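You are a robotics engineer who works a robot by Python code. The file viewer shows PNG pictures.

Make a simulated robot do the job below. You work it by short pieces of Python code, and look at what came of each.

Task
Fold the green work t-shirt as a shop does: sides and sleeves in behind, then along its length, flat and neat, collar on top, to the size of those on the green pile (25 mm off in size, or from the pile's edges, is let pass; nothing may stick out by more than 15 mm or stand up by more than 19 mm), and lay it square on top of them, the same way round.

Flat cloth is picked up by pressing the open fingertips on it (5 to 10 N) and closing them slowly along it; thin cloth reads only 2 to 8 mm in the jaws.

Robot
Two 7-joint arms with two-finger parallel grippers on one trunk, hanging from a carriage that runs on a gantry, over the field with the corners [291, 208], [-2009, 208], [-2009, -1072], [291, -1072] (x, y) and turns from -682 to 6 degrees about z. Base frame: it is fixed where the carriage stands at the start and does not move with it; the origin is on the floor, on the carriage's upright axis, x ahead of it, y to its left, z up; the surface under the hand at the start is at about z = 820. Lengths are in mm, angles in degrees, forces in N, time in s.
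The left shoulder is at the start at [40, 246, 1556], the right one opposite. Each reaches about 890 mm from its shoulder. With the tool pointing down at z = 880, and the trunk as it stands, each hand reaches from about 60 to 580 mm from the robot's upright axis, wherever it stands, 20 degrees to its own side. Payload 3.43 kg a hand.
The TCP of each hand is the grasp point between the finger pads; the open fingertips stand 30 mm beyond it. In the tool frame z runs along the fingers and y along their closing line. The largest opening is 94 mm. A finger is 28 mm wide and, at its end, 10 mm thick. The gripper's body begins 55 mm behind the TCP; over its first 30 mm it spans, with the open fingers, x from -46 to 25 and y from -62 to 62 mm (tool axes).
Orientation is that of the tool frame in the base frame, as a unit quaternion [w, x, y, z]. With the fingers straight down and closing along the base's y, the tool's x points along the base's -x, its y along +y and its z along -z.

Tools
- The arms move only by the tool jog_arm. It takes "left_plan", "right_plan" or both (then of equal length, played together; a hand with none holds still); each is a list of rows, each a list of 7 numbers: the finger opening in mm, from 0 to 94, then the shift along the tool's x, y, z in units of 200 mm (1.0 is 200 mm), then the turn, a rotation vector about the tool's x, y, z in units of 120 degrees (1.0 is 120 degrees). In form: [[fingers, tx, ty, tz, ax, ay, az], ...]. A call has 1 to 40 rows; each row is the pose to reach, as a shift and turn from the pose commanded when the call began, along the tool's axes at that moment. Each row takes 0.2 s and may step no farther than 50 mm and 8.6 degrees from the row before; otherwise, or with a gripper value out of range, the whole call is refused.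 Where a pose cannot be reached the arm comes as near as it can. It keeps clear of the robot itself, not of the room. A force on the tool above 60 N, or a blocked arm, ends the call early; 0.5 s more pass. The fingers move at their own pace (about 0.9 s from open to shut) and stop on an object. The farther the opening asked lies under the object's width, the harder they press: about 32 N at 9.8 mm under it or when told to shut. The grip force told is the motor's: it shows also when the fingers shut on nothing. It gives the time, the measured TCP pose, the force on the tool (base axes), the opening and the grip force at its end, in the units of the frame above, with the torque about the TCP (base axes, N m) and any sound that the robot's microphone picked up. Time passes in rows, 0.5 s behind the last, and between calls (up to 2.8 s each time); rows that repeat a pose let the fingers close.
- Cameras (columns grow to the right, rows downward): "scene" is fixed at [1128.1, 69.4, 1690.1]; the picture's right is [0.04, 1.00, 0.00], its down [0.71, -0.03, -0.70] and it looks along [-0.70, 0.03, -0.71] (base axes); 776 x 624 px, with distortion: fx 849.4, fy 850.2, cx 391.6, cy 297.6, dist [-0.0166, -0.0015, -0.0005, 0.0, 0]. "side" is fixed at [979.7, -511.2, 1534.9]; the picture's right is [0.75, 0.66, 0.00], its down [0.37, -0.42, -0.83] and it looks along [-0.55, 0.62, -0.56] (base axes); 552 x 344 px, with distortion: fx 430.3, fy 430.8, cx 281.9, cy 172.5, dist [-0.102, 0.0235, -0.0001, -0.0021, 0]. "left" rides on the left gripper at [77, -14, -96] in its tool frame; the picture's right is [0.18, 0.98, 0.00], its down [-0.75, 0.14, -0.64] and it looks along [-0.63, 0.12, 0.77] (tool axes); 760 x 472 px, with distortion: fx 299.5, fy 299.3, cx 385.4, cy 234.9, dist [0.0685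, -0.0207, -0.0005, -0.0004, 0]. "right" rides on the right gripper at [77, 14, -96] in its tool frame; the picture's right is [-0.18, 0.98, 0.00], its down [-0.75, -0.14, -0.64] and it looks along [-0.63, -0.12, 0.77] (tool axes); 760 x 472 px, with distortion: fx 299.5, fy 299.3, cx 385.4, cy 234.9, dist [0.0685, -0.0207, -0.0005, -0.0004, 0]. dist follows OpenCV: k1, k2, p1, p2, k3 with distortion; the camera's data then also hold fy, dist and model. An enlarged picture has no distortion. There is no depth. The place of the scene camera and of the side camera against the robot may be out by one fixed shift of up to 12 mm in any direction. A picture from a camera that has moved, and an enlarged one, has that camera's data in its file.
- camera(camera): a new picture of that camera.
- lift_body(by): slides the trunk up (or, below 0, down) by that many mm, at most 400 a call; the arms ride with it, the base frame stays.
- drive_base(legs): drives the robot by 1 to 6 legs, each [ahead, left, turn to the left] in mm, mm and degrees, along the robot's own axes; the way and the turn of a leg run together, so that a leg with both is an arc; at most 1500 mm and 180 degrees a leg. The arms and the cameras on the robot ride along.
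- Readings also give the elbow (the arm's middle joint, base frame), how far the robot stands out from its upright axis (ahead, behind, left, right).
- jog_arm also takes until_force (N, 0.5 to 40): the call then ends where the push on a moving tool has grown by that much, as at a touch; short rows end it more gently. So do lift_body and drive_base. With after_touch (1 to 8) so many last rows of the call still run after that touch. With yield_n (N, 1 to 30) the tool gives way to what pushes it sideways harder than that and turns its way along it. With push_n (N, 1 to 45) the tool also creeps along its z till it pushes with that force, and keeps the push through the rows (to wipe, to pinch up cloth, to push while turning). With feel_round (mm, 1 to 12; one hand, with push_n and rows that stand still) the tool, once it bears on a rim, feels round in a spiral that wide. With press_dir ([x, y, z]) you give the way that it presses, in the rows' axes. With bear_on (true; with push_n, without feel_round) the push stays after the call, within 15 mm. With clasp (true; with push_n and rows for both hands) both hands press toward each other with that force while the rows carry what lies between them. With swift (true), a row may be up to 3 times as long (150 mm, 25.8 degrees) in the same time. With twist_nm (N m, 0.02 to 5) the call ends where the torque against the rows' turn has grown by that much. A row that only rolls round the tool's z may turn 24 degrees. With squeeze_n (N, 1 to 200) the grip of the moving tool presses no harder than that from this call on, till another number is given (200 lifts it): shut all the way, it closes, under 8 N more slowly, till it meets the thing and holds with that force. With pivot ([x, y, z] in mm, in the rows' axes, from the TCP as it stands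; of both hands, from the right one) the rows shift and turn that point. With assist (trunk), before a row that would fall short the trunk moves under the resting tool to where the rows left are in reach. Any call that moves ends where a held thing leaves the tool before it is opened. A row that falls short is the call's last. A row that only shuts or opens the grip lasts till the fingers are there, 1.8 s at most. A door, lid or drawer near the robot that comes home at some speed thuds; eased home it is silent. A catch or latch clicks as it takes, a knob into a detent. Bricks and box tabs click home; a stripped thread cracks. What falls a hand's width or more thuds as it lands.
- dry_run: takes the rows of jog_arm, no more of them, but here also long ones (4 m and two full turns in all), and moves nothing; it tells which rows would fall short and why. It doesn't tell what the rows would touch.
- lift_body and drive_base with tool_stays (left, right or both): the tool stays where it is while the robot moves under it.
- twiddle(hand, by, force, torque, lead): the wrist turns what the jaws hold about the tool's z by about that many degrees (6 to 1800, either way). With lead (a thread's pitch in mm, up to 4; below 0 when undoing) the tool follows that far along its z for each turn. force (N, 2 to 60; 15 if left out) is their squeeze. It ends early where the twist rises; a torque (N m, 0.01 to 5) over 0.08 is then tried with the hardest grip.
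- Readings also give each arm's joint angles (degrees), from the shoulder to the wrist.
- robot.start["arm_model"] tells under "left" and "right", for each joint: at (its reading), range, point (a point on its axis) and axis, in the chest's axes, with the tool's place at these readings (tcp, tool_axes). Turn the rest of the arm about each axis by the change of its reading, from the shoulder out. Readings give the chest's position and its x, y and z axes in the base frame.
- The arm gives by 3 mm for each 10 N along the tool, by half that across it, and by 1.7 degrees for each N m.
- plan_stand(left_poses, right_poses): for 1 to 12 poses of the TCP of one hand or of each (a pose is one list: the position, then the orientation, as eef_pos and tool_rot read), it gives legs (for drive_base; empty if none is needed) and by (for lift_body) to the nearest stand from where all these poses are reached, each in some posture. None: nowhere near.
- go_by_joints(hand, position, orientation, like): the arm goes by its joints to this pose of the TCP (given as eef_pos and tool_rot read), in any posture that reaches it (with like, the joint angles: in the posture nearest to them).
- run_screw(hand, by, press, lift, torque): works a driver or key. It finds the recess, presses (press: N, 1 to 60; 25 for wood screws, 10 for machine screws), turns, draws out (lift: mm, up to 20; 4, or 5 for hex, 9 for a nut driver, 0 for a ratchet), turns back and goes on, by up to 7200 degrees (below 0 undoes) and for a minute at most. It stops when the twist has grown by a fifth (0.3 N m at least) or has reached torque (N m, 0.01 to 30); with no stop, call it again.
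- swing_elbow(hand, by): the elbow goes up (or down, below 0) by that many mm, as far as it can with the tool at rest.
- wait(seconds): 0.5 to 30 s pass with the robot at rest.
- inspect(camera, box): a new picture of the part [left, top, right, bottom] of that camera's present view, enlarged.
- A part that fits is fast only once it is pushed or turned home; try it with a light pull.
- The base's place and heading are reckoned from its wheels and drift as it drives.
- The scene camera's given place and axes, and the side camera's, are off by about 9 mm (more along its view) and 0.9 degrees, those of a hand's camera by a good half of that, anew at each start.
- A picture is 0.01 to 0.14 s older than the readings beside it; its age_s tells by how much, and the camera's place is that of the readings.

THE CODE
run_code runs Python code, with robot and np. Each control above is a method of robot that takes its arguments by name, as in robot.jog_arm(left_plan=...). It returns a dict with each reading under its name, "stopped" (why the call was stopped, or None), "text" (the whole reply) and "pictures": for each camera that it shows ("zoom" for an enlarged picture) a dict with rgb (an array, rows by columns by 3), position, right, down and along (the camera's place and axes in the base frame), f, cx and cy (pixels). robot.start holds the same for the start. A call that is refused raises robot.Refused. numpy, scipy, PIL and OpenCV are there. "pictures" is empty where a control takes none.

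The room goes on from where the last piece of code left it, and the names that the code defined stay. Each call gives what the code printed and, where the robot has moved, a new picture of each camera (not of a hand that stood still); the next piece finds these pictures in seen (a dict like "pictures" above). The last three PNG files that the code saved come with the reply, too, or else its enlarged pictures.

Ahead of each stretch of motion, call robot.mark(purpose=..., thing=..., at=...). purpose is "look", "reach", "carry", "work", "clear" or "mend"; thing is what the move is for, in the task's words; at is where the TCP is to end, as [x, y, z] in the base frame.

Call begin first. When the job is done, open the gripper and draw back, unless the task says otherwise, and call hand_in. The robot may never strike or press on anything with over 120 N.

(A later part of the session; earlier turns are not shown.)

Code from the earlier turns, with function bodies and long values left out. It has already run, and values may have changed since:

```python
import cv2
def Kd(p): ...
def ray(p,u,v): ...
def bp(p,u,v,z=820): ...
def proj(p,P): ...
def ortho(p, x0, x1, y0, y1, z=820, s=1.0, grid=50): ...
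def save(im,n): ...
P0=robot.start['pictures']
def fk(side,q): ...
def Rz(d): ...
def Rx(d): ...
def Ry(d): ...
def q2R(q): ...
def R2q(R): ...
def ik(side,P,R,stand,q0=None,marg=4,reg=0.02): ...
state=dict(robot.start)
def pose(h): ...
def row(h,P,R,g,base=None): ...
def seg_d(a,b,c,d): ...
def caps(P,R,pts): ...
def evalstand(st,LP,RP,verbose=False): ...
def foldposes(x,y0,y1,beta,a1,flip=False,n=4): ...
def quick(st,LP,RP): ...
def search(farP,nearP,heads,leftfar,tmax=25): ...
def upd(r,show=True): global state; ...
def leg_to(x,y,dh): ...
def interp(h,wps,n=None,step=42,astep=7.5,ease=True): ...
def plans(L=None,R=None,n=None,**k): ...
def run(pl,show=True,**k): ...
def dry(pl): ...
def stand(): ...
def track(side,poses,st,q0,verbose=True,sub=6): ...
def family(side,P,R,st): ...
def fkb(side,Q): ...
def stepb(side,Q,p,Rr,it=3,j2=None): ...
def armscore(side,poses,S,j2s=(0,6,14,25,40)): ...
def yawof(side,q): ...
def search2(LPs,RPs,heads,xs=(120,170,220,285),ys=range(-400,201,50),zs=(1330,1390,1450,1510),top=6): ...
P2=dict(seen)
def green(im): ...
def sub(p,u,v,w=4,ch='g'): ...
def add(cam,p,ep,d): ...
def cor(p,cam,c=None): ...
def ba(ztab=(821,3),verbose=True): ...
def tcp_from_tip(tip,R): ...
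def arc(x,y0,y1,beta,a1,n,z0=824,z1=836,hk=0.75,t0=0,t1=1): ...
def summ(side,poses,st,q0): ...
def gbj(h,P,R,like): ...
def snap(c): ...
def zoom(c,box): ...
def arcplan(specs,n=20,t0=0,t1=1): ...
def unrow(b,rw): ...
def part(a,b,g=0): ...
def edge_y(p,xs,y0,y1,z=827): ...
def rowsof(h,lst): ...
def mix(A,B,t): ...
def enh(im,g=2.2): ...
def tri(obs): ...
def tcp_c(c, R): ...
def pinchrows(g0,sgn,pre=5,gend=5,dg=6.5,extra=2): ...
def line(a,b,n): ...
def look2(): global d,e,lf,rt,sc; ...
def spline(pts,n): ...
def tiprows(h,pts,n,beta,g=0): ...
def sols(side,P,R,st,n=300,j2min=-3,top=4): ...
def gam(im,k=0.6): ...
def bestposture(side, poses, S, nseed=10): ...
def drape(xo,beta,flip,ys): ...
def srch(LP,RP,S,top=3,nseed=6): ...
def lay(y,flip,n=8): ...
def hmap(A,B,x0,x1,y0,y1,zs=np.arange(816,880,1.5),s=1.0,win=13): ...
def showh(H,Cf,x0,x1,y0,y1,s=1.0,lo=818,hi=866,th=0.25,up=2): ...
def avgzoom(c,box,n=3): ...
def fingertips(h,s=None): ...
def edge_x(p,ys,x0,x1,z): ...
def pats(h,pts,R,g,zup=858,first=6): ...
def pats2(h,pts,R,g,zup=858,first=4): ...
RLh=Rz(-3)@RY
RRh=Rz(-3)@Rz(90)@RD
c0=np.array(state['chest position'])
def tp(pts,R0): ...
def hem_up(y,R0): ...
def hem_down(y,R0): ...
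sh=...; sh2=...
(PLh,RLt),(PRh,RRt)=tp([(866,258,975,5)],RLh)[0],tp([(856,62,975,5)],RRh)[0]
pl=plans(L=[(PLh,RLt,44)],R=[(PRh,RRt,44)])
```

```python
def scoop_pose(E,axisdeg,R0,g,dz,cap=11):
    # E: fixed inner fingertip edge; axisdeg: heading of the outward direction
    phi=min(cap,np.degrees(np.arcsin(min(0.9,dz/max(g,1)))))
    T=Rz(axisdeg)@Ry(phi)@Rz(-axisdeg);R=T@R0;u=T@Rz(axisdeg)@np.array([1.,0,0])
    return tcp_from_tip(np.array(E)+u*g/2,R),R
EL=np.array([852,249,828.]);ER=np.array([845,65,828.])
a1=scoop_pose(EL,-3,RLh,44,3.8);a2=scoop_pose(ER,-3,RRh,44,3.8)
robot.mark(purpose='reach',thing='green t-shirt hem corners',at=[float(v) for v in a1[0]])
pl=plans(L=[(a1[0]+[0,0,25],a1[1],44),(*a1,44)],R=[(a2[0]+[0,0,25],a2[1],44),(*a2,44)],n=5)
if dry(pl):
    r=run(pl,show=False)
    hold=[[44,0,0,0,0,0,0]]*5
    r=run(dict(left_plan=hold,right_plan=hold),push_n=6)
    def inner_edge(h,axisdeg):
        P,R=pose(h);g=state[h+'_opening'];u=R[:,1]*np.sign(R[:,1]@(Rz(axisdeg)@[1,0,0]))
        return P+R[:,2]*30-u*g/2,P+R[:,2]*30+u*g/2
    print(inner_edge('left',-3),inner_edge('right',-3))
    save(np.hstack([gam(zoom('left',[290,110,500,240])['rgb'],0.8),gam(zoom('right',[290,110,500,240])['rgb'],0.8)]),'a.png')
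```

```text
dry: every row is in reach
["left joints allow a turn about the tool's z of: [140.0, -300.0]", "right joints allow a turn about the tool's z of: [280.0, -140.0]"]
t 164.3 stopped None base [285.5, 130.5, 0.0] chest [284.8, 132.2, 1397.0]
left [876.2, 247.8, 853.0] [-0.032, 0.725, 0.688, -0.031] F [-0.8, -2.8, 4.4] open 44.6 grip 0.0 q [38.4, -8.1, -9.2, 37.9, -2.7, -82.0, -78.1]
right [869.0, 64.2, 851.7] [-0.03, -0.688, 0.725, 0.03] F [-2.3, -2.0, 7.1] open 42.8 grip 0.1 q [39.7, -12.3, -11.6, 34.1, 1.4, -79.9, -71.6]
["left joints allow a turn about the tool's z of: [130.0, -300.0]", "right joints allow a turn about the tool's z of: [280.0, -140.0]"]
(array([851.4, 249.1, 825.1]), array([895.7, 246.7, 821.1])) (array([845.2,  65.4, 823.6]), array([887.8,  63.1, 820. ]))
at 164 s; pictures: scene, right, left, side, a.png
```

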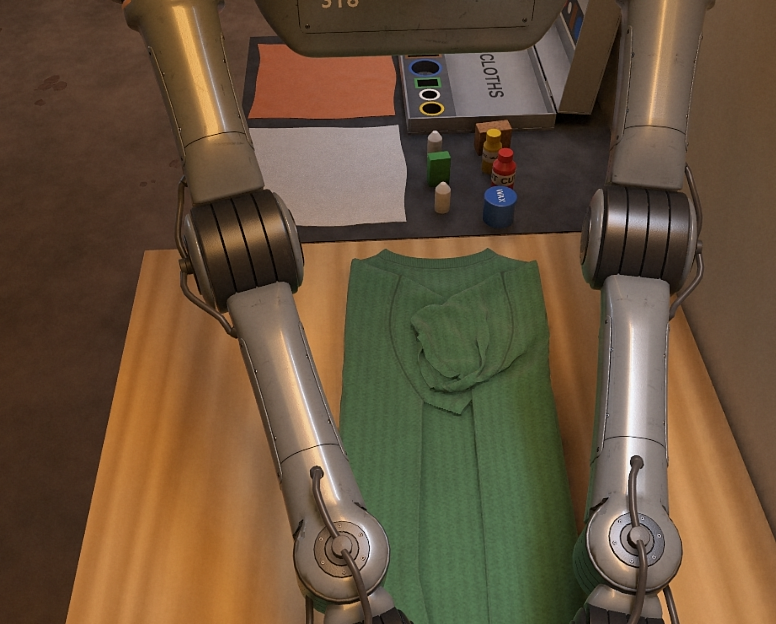

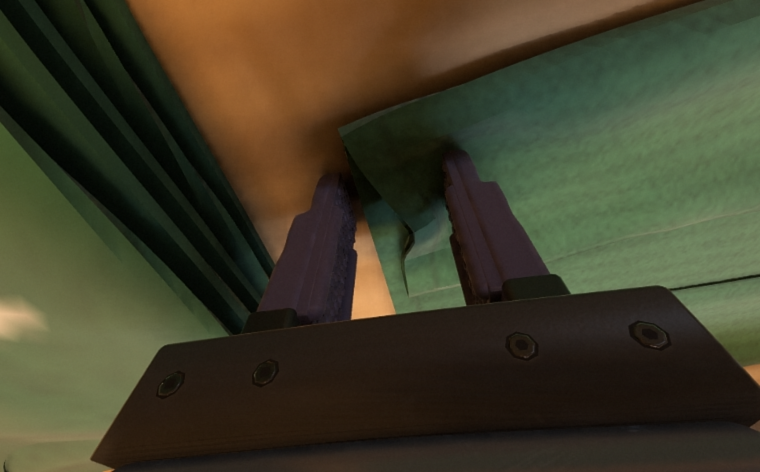

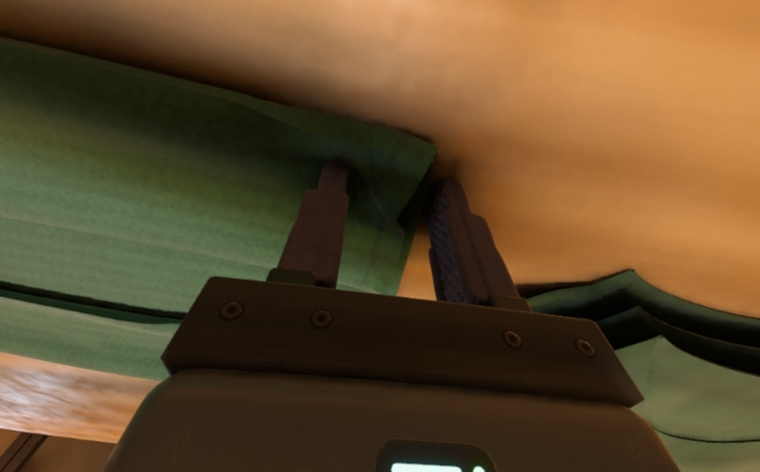

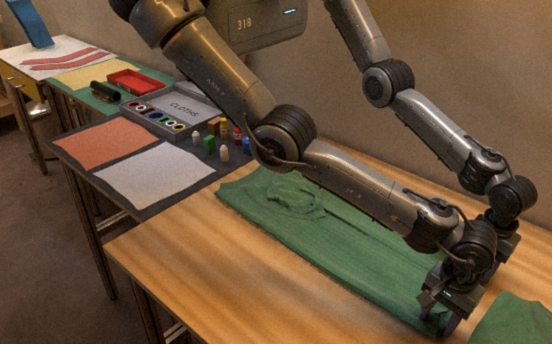

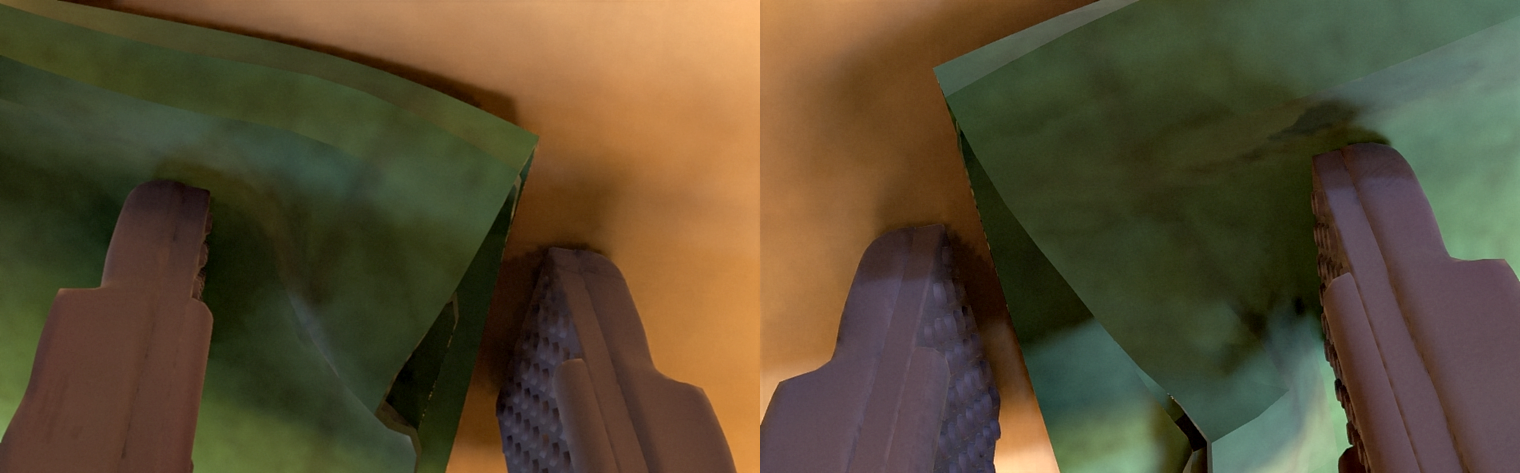

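```python
def scooprows(h,axisdeg,R0,dz,g0,gend=7,dg=5.5,cap=11,tail=5):
    E=inner_edge(h,axisdeg)[0];rows=[];prev=state[h+'_opening']
    b0=scoop_pose(E,axisdeg,R0,prev,dz,cap);p0,Rm=pose(h)
    for g in list(np.arange(g0-dg,12,-dg))+[0]*tail:
        ge=max(0.75*max(g,prev-9)+0.25*prev,gend);P,R=scoop_pose(E,axisdeg,R0,ge,dz,cap)
        rows.append(row(h,P,R,g,base=b0));prev=max(g,prev-9)
    return rows
pl=dict(left_plan=scooprows('left',-3,RLh,3.8,44),right_plan=scooprows('right',-3,RRh,3.8,44))
robot.mark(purpose='work',thing='green t-shirt: scoop up the hem',at=[861,248,853])
r=run(pl,push_n=6)
save(np.hstack([gam(zoom('left',[290,110,500,240])['rgb'],0.8),gam(zoom('right',[290,110,500,240])['rgb'],0.8)]),'a.png');save(gam(zoom('side',[400,225,520,344])['rgb'],0.8),'c.png')
```

```text
t 166.4 stopped None base [285.6, 130.5, 0.0] chest [285.4, 132.3, 1397.0]
left [861.1, 248.4, 853.0] [-0.071, 0.723, 0.685, -0.066] F [-1.5, -2.3, 6.7] open 6.7 grip 27.7 q [40.3, -8.7, -8.0, 34.1, -3.2, -86.1, -78.0]
right [856.3, 65.2, 851.9] [-0.065, -0.684, 0.723, 0.068] F [1.4, -1.4, 6.5] open 7.4 grip 4.3 q [42.5, -13.1, -8.8, 28.7, 0.4, -83.0, -71.7]
["left joints allow a turn about the tool's z of: [130.0, -290.0]", "right joints allow a turn about the tool's z of: [270.0, -130.0]"]
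at 166 s; pictures: scene, right, left, side, a.png, c.png
```

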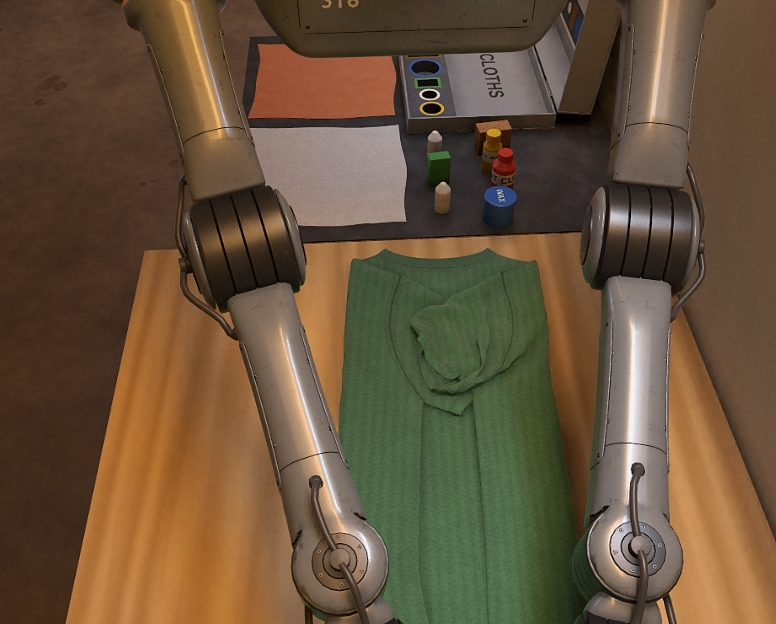

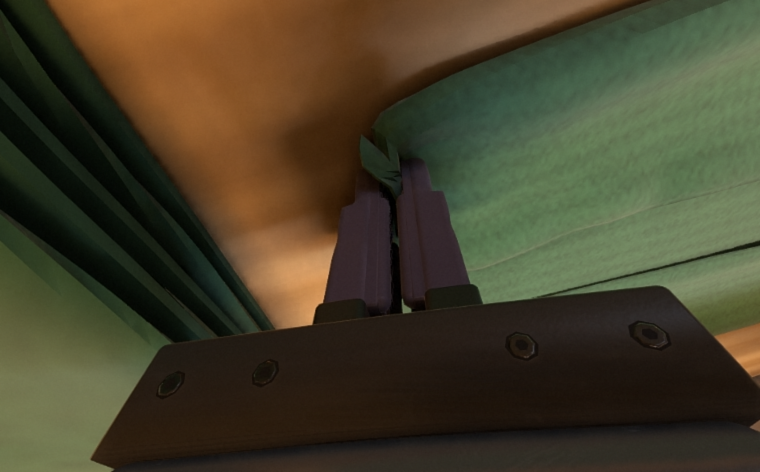

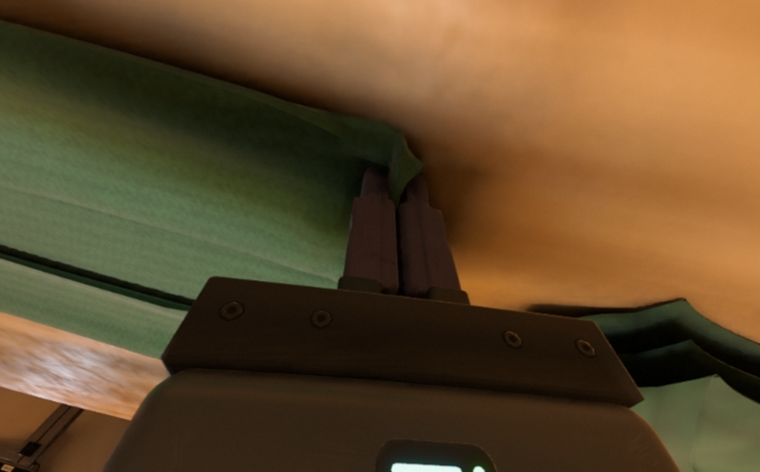

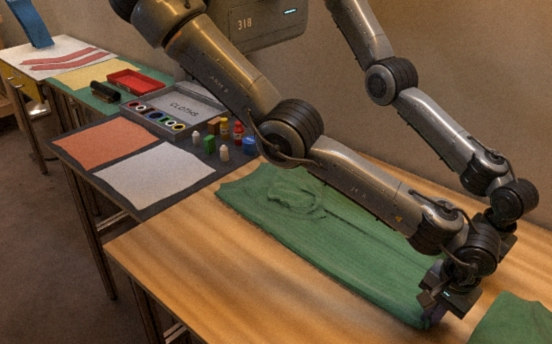

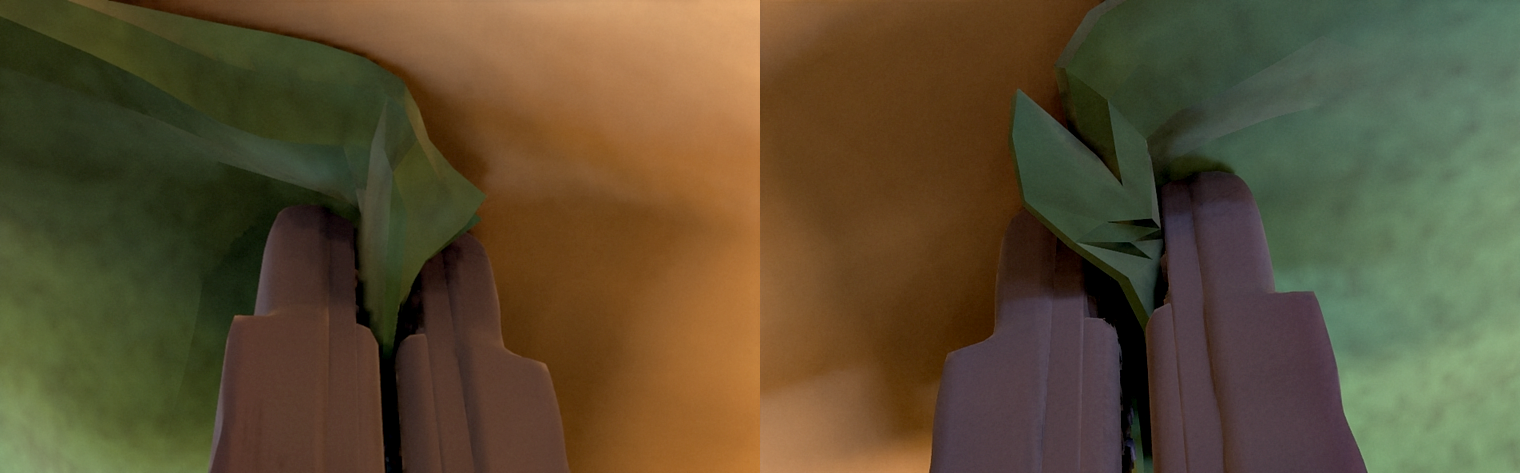

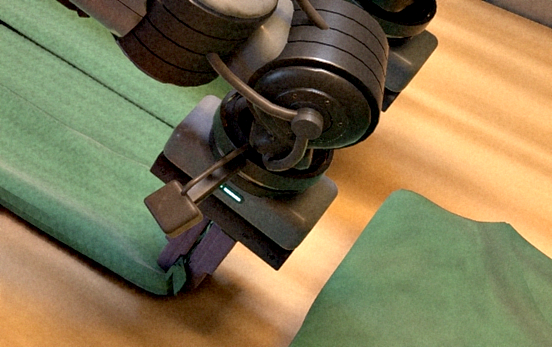

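```python
def tippath(h,pts,R0,n,yaw=-3,g=0):
    out=[]
    for x,y,z,a_ in spline(pts,n):
        R=Rz(yaw)@Ry(a_)@Rz(-yaw)@R0;out.append((tcp_from_tip([x,y,z],R),R,g))
    return out
def tipnow(h): P,R=pose(h);return P+R[:,2]*30
tl,tr=tipnow('left'),tipnow('right');print(tl,tr)
def rel(t,d): return [[t[0]+a,t[1]+b_,t[2]+c_,k] for a,b_,c_,k in d]
D=[(0,0,0,11),(-12,1,34,5),(-45,4,64,-3),(-85,8,80,-10)]
pl=dict(left_plan=rowsof('left',tippath('left',rel(tl,D),RLh,9)),right_plan=rowsof('right',tippath('right',rel(tr,D),RRh,9)))
if dry(pl):
    robot.mark(purpose='work',thing='green t-shirt: fold along its length',at=[280,278,878])
    r=run(pl)
    if min(state['left_opening'],state['right_opening'])>3:
        r=upd(robot.lift_body(by=90))
```

```text
[855.3 248.8 823.6] [850.7  65.5 822.4]
dry: every row is in reach
t 169.3 stopped None base [285.6, 130.5, 0.0] chest [284.7, 132.3, 1396.9]
left [763.9, 257.1, 931.0] [0.064, 0.722, 0.686, 0.059] F [0.8, -2.4, 0.8] open 6.7 grip 27.0 q [6.1, 0.2, -16.8, 98.0, -4.4, -94.0, -71.6]
right [756.9, 73.0, 928.9] [0.058, -0.685, 0.724, -0.06] F [0.0, -1.5, -0.7] open 4.1 grip 32.5 q [10.3, 0.4, -29.9, 93.7, 4.0, -94.4, -61.0]
["left joints allow a turn about the tool's z of: [160.0, -310.0]", "right joints allow a turn about the tool's z of: [290.0, -180.0]"]
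t 171.2 stopped None base [285.6, 130.5, 0.0] chest [284.5, 132.3, 1487.3]
left [763.2, 257.3, 1020.5] [0.064, 0.722, 0.687, 0.058] F [1.2, -3.3, 1.0] open 6.7 grip 27.0 q [6.1, 0.6, -18.1, 98.0, 0.5, -93.9, -75.2]
right [756.2, 72.8, 1018.1] [0.057, -0.685, 0.724, -0.06] F [-0.1, -2.4, -1.1] open 4.1 grip 32.4 q [10.3, 0.5, -30.3, 93.6, 5.6, -94.3, -62.2]
at 172 s; pictures: scene, right, left, side
```

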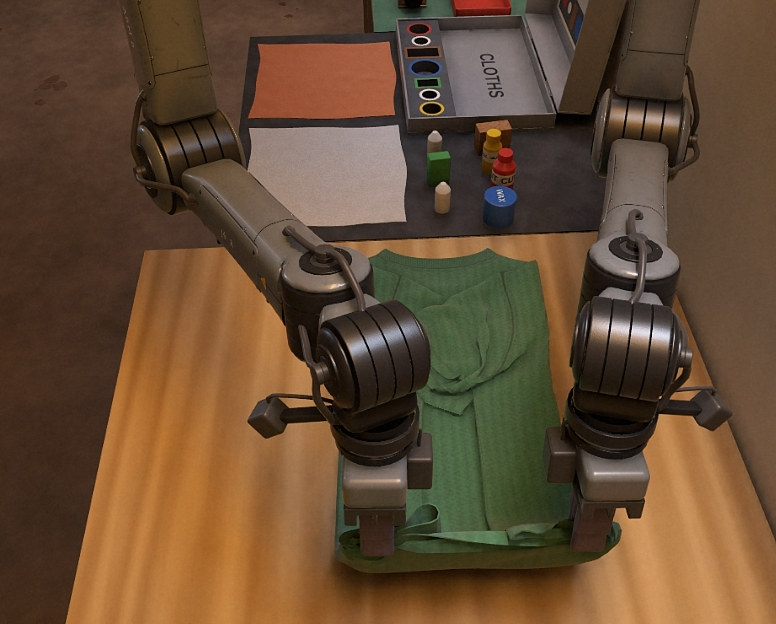

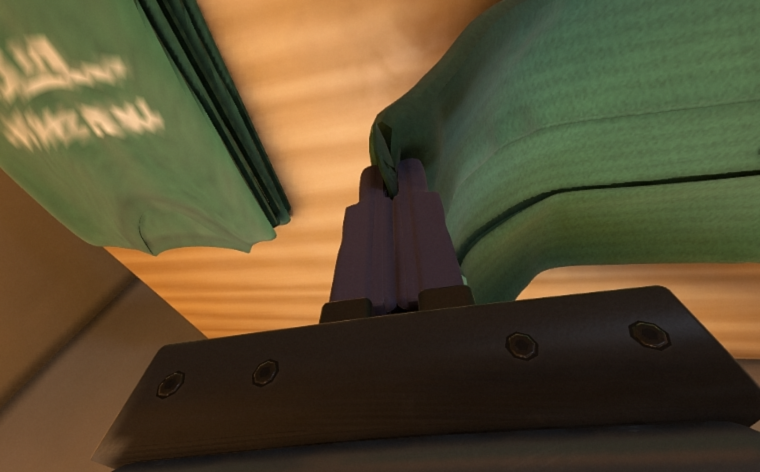

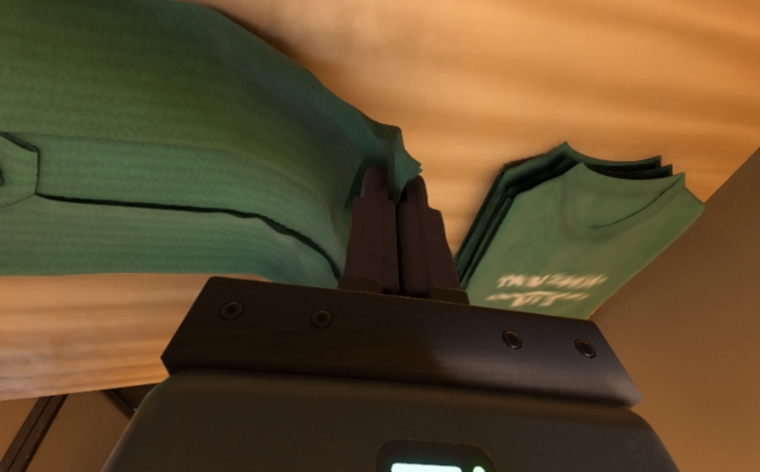

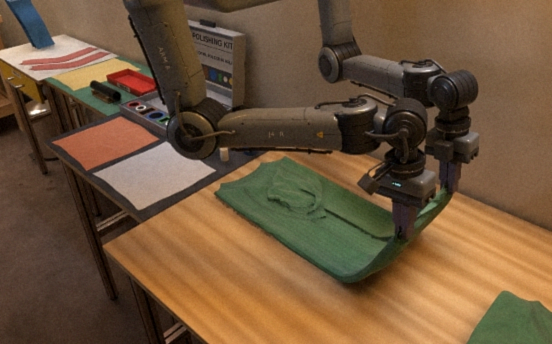

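```python
P5=dict(seen);Z5L=robot.inspect(camera='left',box=[440,120,720,330])['pictures']['zoom'];Z5R=robot.inspect(camera='right',box=[0,0,320,270])['pictures']['zoom']
r=upd(robot.drive_base(legs=[[-420,6,0]]),False);print(r['stopped'],state['robot x, y, heading'])
tl,tr=tipnow('left'),tipnow('right');print(tl,tr)
def dn(t,xe,ye): return [[t[0],t[1],t[2],-10],[t[0]*.6+xe*.4,t[1]*.5+ye*.5,948,-15],[t[0]*.25+xe*.75,t[1]*.15+ye*.85,900,-22],[xe,ye,856,-27]]
Ls=tippath('left',dn(tl,292,277),RLh,12);Rs=tippath('right',dn(tr,281,94),RRh,12)
Q=track('left',[(P,R) for P,R,g in Ls[::3]+Ls[-1:]],stand(),state['left_joint angles'],False);ey=max(fk('left',q)[2][3][1] for q in Q)+state['chest position'][1];print('elbow y',ey)
pl=dict(left_plan=rowsof('left',Ls),right_plan=rowsof('right',Rs))
if r['stopped'] is None and ey<448 and dry(pl):
    r=run(pl)
sc=snap('scene');a=zoom('scene',[310,230,600,480]);save(gam(ortho(a,170,620,0,380,z=842,s=1.8),0.8),'o1.png');save(gam(zoom('side',[195,125,415,290])['rgb'],0.8),'c.png')
```

```text
None [-136.5, 138.9, -0.2]
[348.1 263.5 991.6] [340.5  79.  989.2]
elbow y 446.64732905204403
dry: every row is in reach
t 177.4 stopped stopped in row 11 (left hand): the arm was blocked (upper arm on something outside); the commanded pose is now the measured one base [-133.8, 143.7, -0.1] chest [-135.7, 139.2, 1487.5]
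left [291.8, 271.4, 912.5] [0.158, 0.709, 0.673, 0.143] F [2.0, -3.2, 2.3] open 6.5 grip 26.3 q [-5.9, 12.5, -29.4, 95.2, 7.4, -61.9, -67.7]
right [278.8, 93.3, 908.0] [0.144, -0.673, 0.709, -0.153] F [0.4, -1.1, 0.8] open 4.1 grip 31.9 q [7.7, 13.9, -55.6, 88.4, 17.9, -67.8, -47.4]
["left joints allow a turn about the tool's z of: [240.0, -70.0]", "right joints allow a turn about the tool's z of: [90.0, -270.0]", 'the left forearm leant on something, up to 50 N', 'hardest press of base, trunk or arm so far: 63 N', 'stops so far: 1', 'stopped in row 11 (left hand): the arm was blocked (upper arm on something outside); the commanded pose is now the measured one']
at 178 s; hardest press of base, trunk or arm so far: 63 N; pictures: scene, right, left, side, o1.png, c.png
```

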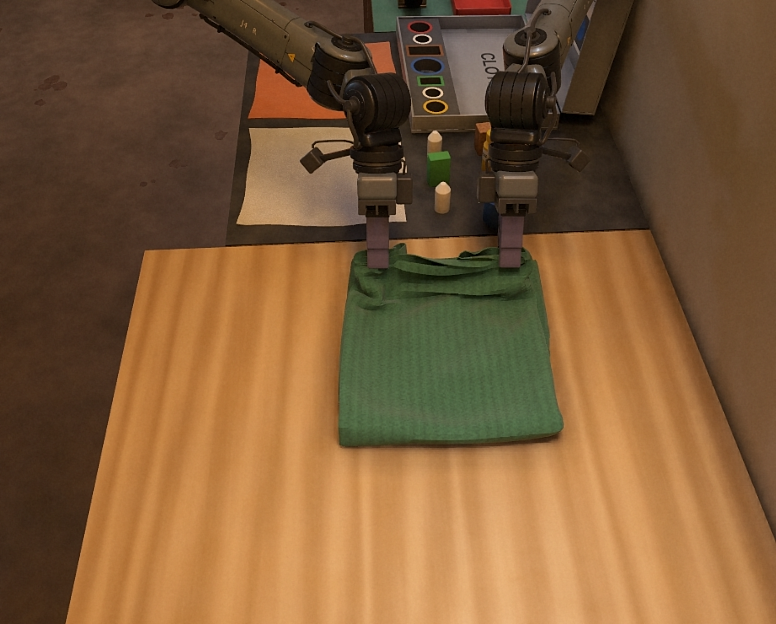

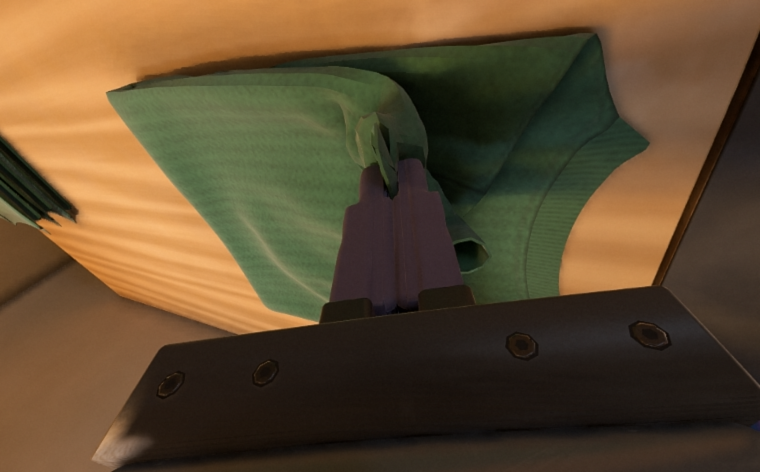

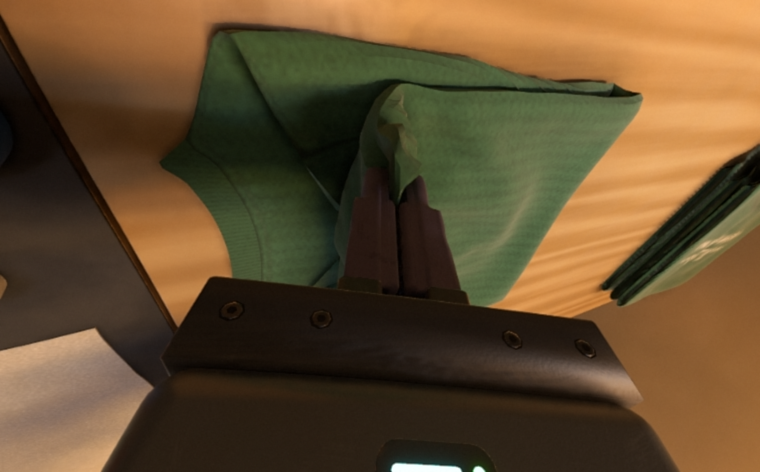

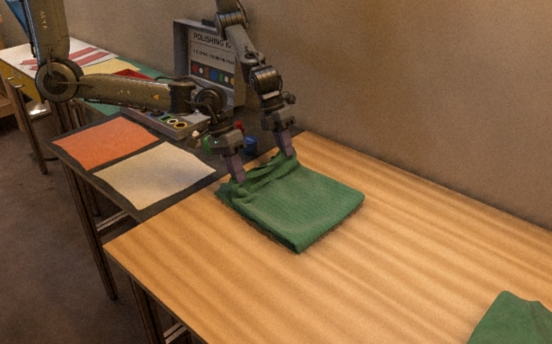

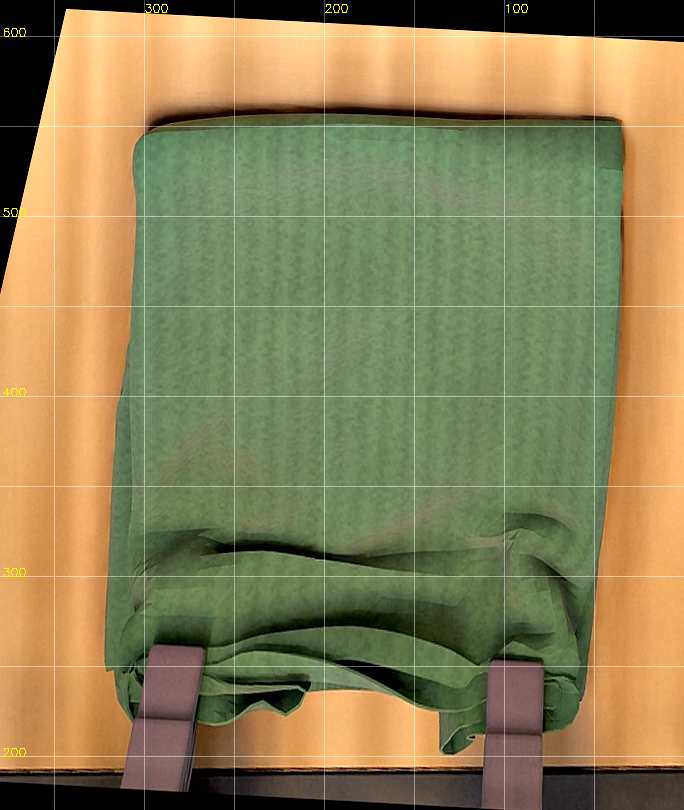

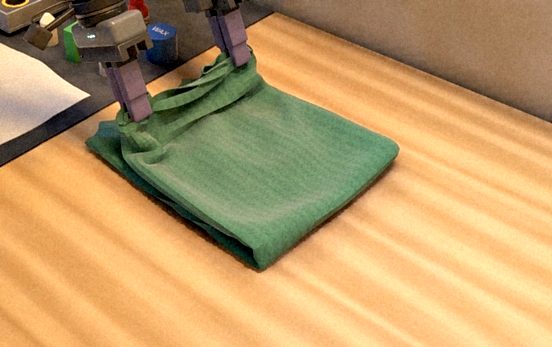

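```python
s0=cor(P0['scene'],'scene');s1=snap('scene');d0=cor(P2['side'],'side');d1=snap('side')
print('elbow',state['left_elbow'],state['stands out'])
for nm,a_,b_ in(('near left corner',(408,134),(411,132)),('lid foot',(591,113),(594,114)),('far corner',(399,19),(398,17))):print(nm,bp(s0,*a_,820),bp(s1,*b_,820))
foot=bp(s0,591,113,850)
for uv in((245,37),(237,40),(186,18)):
    rr=ray(d0,*uv);print(uv,[d0['position']+rr*(x-d0['position'][0])/rr[0] for x in(foot[0],foot[0]-300)])
save(np.hstack([cv2.resize(P2['side']['rgb'][0:180,100:320],None,fx=3,fy=3,interpolation=cv2.INTER_CUBIC),cv2.resize(d1['rgb'][0:180,100:320],None,fx=3,fy=3,interpolation=cv2.INTER_CUBIC)]),'a.png')
save(gam(zoom('side',[150,0,330,130])['rgb'],0.8),'b.png')
```

```text
elbow [-103.0, 444.0, 1152.0] [450.0, 90.0, 380.0, 380.0]
near left corner [-103.3  159.7  820. ] [-109.   165.3  820. ]
lid foot [-149.4  491.8  820. ] [-145.9  496.5  820. ]
far corner [-512.6  167.5  820. ] [-521.3  165.9  820. ]
(245, 37) [array([-105.1,  504.7, 1092.3]), array([-405.1,  784.1,  972.8])]
(237, 40) [array([-105.1,  466.7, 1090.4]), array([-405.1,  735.7,  970.4])]
(186, 18) [array([-105.1,  266.6, 1204.1]), array([-405.1,  480.8, 1115.2])]
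at 178 s; hardest press of base, trunk or arm so far: 63 N; pictures: a.png, b.png
```

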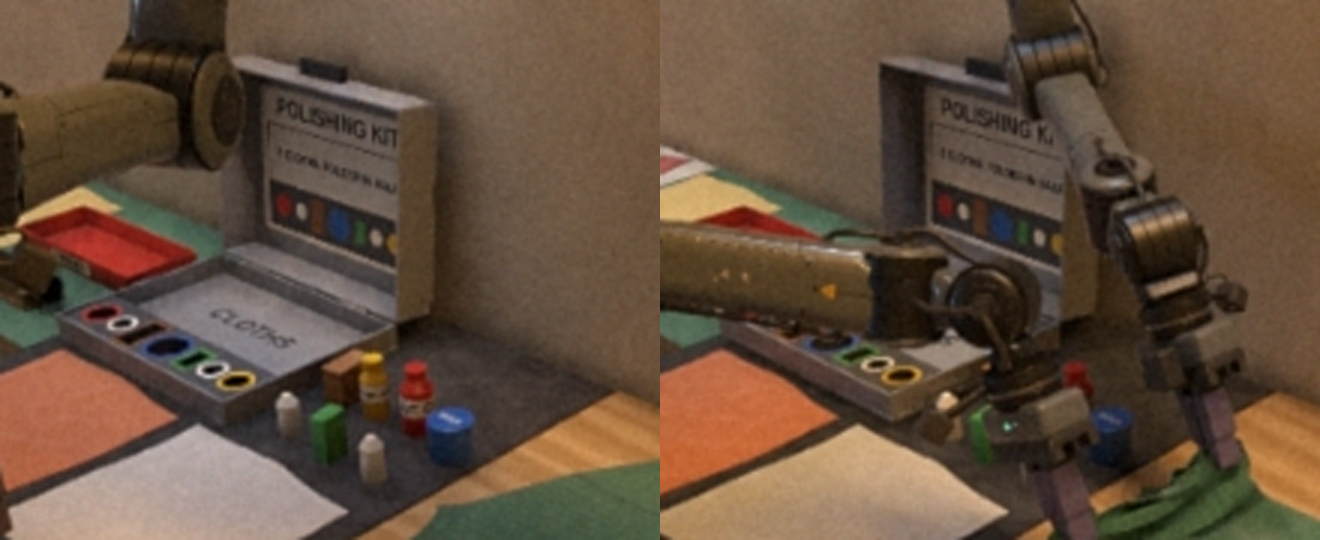

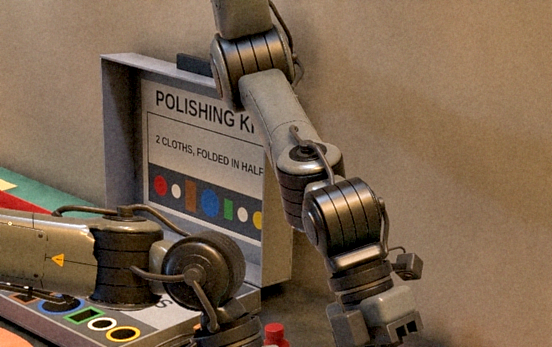

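```python
robot.mark(purpose='mend',thing='left elbow clear of the polishing kit',at=[292,271,912])
r=upd(robot.lift_body(by=30,tool_stays='both'));print(state['left_elbow'])
r=upd(robot.drive_base(legs=[[0,-50,0]],tool_stays='both'));print(state['left_elbow'],state['right_elbow'],r['text'][-250:])
tl,tr=tipnow('left'),tipnow('right');print(tl,tr)
Ls=tippath('left',[[*tl,-24],[290,277,865,-27],[281,281,850,-30]],RLh,7);Rs=tippath('right',[[*tr,-24],[278,95,863,-27],[269,97,849,-30]],RRh,7)
more=tp([(215,283,842,-12),(215,283,920,0)],RLh)
Q=track('left',[(P,R) for P,R,g in Ls[::3]]+more,stand(),state['left_joint angles'])
```

```text
t 179.7 stopped None base [-133.6, 143.4, -0.2] chest [-136.6, 139.6, 1517.7]
left [290.1, 272.0, 912.4] [0.156, 0.709, 0.673, 0.143] F [1.0, -3.3, 1.7] open 6.5 grip 26.9 q [-5.0, 11.6, -29.9, 89.4, 7.4, -57.4, -67.4]
right [277.0, 93.7, 909.1] [0.144, -0.673, 0.71, -0.153] F [0.7, -2.0, 1.7] open 4.1 grip 32.1 q [7.4, 12.1, -55.0, 82.6, 17.2, -63.2, -47.1]
[-98.0, 438.0, 1182.0]
t 181.5 stopped None base [-136.3, 90.8, -0.3] chest [-136.7, 91.5, 1517.7]
left [290.0, 274.5, 912.3] [0.155, 0.709, 0.673, 0.143] F [0.9, -4.7, 0.8] open 6.5 grip 26.6 q [-7.9, 13.7, -21.7, 91.4, -1.3, -56.0, -66.0]
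right [277.2, 96.4, 908.2] [0.144, -0.673, 0.709, -0.153] F [0.6, -1.6, -0.1] open 4.1 grip 31.9 q [11.0, 6.2, -60.3, 76.2, 20.7, -63.9, -45.8]
[-113.0, 406.0, 1185.0] [-17.0, -165.0, 1187.0]  [-136.3, 90.8, -0.3]
stands out: [450.0, 90.0, 390.0, 340.0]
chest position: [-136.7, 91.5, 1517.7]
chest axes: [[1.0, -0.0027, -0.0001], [0.0027, 1.0, 0.0003], [0.0001, -0.0003, 1.0]]
hardest press of base, trunk or arm so far: 63 N
stops so far: 1
[302.3 273.7 885. ] [289.5  95.7 880.8]
left [ -8.2  14.1 -22.4  91.1  -0.1 -55.3 -66.1] 0.0 [-113.6  408.6 1185.5]
left [-10.1  15.4 -24.6  89.1   3.8 -48.3 -66.7] 0.0 [-124.8  415.2 1187.8]
left [-11.3  16.1 -25.8  87.5   6.3 -43.2 -67.1] 0.0 [-131.8  418.3 1189.2]
left [-14.2  12.4 -18.2  91.4  -6.7 -62.3 -64.9] 0.0 [-148.1  401.1 1187.7]
left [-12.4   1.7  -5.9 101.1 -16.4 -88.5 -70.2] 0.0 [-137.5  344.7 1180.2]
at 182 s; hardest press of base, trunk or arm so far: 63 N; pictures: scene, left, side
```

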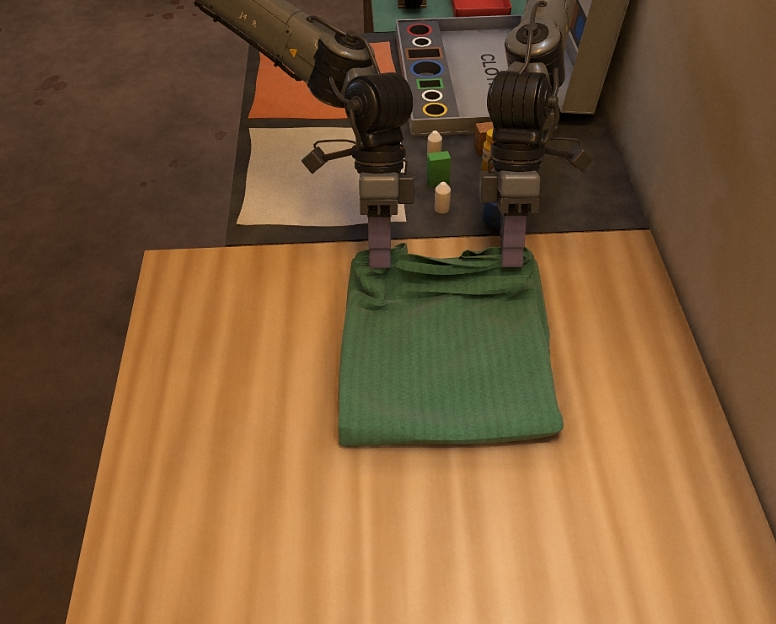

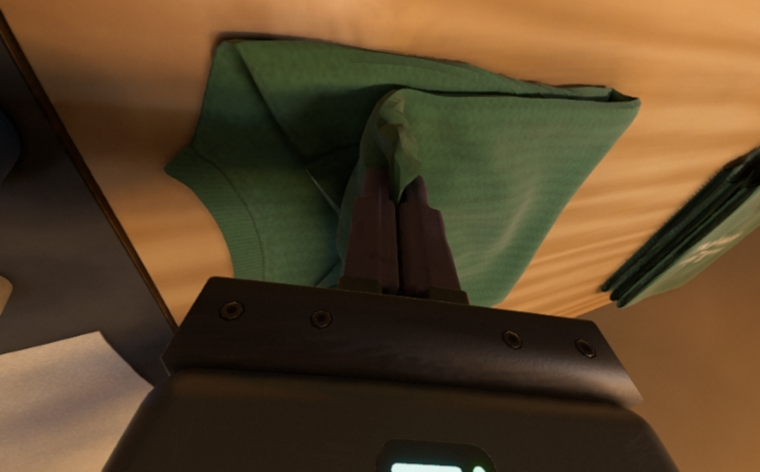

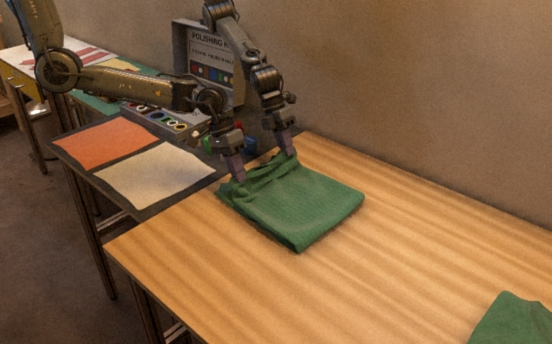

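```python
sc=snap('scene');sd=snap('side');lf=snap('left');rt=snap('right')
a=zoom('scene',[310,230,600,480]);d=zoom('side',[205,135,385,265])
for z in (826,834,842):print(z,'scene',edge_x(a,[60,120,180,240,280],620,480,z),'side',edge_x(d,[60,120,180,240,280],620,480,z))
print(tri([(lf,641,100),(sc,563,430),(sd,365,196)]),tri([(rt,108,93),(sc,339,441),(sd,298,249)]))
print('neck',bp(lf,*sub(lf,166,170),823),bp(rt,*sub(rt,650,143),823),'shoulder',bp(lf,218,42,832),bp(rt,596,35,832))
save(np.vstack([gam(zoom('left',[150,20,660,260])['rgb'],0.8),gam(zoom('right',[90,20,670,280])['rgb'],0.8)]),'a.png');save(gam(zoom('side',[210,140,320,230])['rgb'],0.8),'c.png')
```

```text
826 scene [542.5, 542.0, 546.0, 545.0, 541.5] side [543.0, 544.0, 547.5, 547.0, 543.5]
834 scene [548.0, 547.5, 551.5, 550.5, 546.5] side [548.5, 549.0, 553.0, 551.5, 547.0]
842 scene [553.5, 552.5, 557.0, 556.0, 551.5] side [554.0, 554.0, 557.5, 556.0, 551.0]
(array([546. , 302. , 844.8]), [array([-0.3, -0.7]), array([-1. , -0.1]), array([ 0.3, -0.2])]) (array([542.2,  36. , 841.5]), [array([-1.1, -4.2]), array([ 0.7, -2.1]), array([1.3, 0.1])])
neck [200.8 260.5 823. ] [191.6 107.2 823. ] shoulder [237.4 322.8 832. ] [219.2  58.6 832. ]
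at 182 s; hardest press of base, trunk or arm so far: 63 N; pictures: a.png, c.png
```

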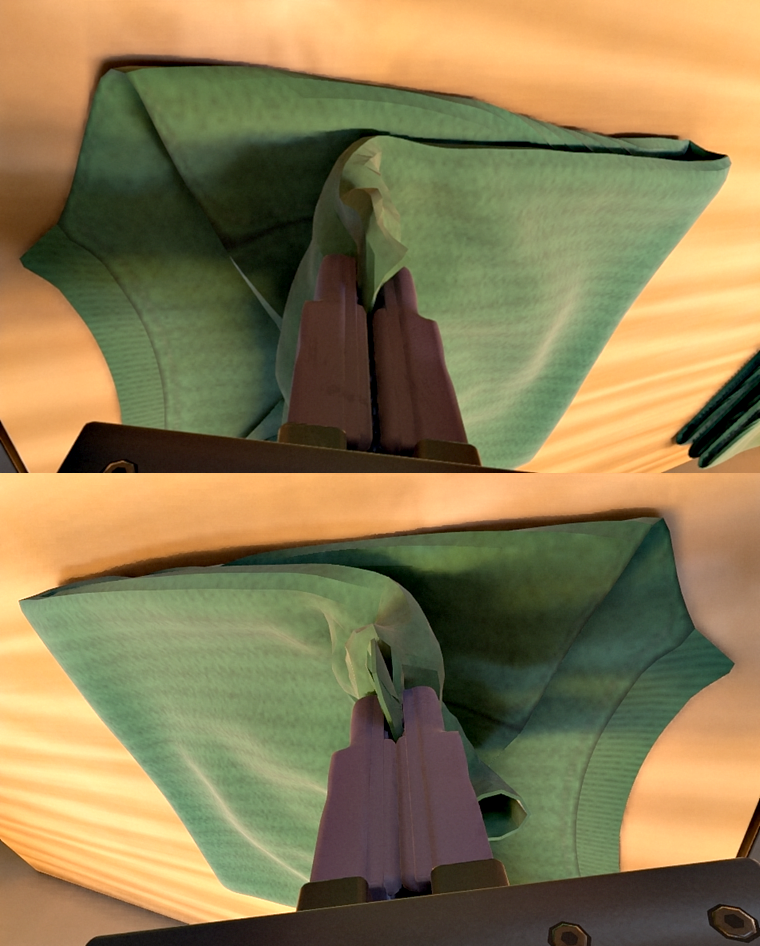

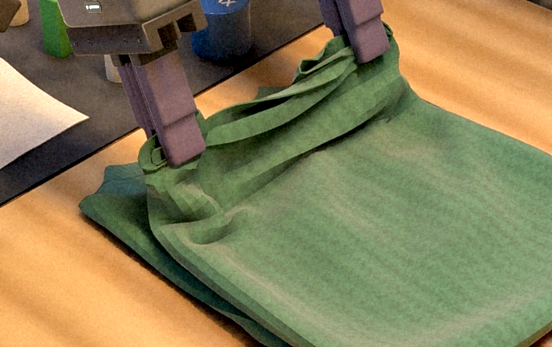

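```python
tl,tr=tipnow('left'),tipnow('right')
Ls=tippath('left',[[*tl,-24],[280,279,872,-28],[266,284,850,-33]],RLh,8);Rs=tippath('right',[[*tr,-24],[272,97,868,-28],[260,99,848,-33]],RRh,8)
pl=dict(left_plan=rowsof('left',Ls),right_plan=rowsof('right',Rs))
Q=track('left',[(P,R) for P,R,g in Ls[-1:]],stand(),state['left_joint angles'])
robot.mark(purpose='work',thing='green t-shirt: lay the hem on the shoulders',at=[float(v) for v in Ls[-1][0]])
if dry(pl):
    r=run(pl);print(state['left_elbow'])
    a=zoom('scene',[310,230,600,480]);print(edge_x(a,[60,120,180,240,280],620,480,834))
    save(np.vstack([gam(zoom('left',[150,20,660,260])['rgb'],0.8),gam(zoom('right',[90,20,670,280])['rgb'],0.8)]),'a.png');save(gam(zoom('side',[205,135,335,235])['rgb'],0.8),'c.png')
    save(gam(ortho(a,170,620,0,380,z=838,s=1.8),0.8),'o1.png')
```

```text
left [-14.4  17.3 -26.9  89.1   9.7 -38.8 -68. ] 0.0 [-149.4  424.8 1193.4]
dry: every row is in reach
t 184.4 stopped None base [-136.3, 90.8, -0.3] chest [-136.6, 91.3, 1517.7]
left [249.9, 284.1, 874.6] [0.206, 0.697, 0.659, 0.195] F [1.9, -4.6, 2.7] open 6.5 grip 26.2 q [-13.9, 17.9, -27.8, 88.9, 9.7, -38.8, -67.2]
right [243.8, 99.3, 873.6] [0.195, -0.66, 0.696, -0.206] F [0.4, -0.3, 2.1] open 4.1 grip 32.1 q [11.2, 7.0, -73.9, 70.2, 34.2, -54.0, -42.7]
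["left joints allow a turn about the tool's z of: [210.0, -80.0]", "right joints allow a turn about the tool's z of: [90.0, -270.0]", 'hardest press of base, trunk or arm so far: 63 N', 'stops so far: 1']
[-147.0, 427.0, 1194.0]
[546.5, 545.5, 550.5, 550.0, 546.5]
at 187 s; hardest press of base, trunk or arm so far: 63 N; pictures: scene, right, left, side, a.png, c.png, o1.png
```

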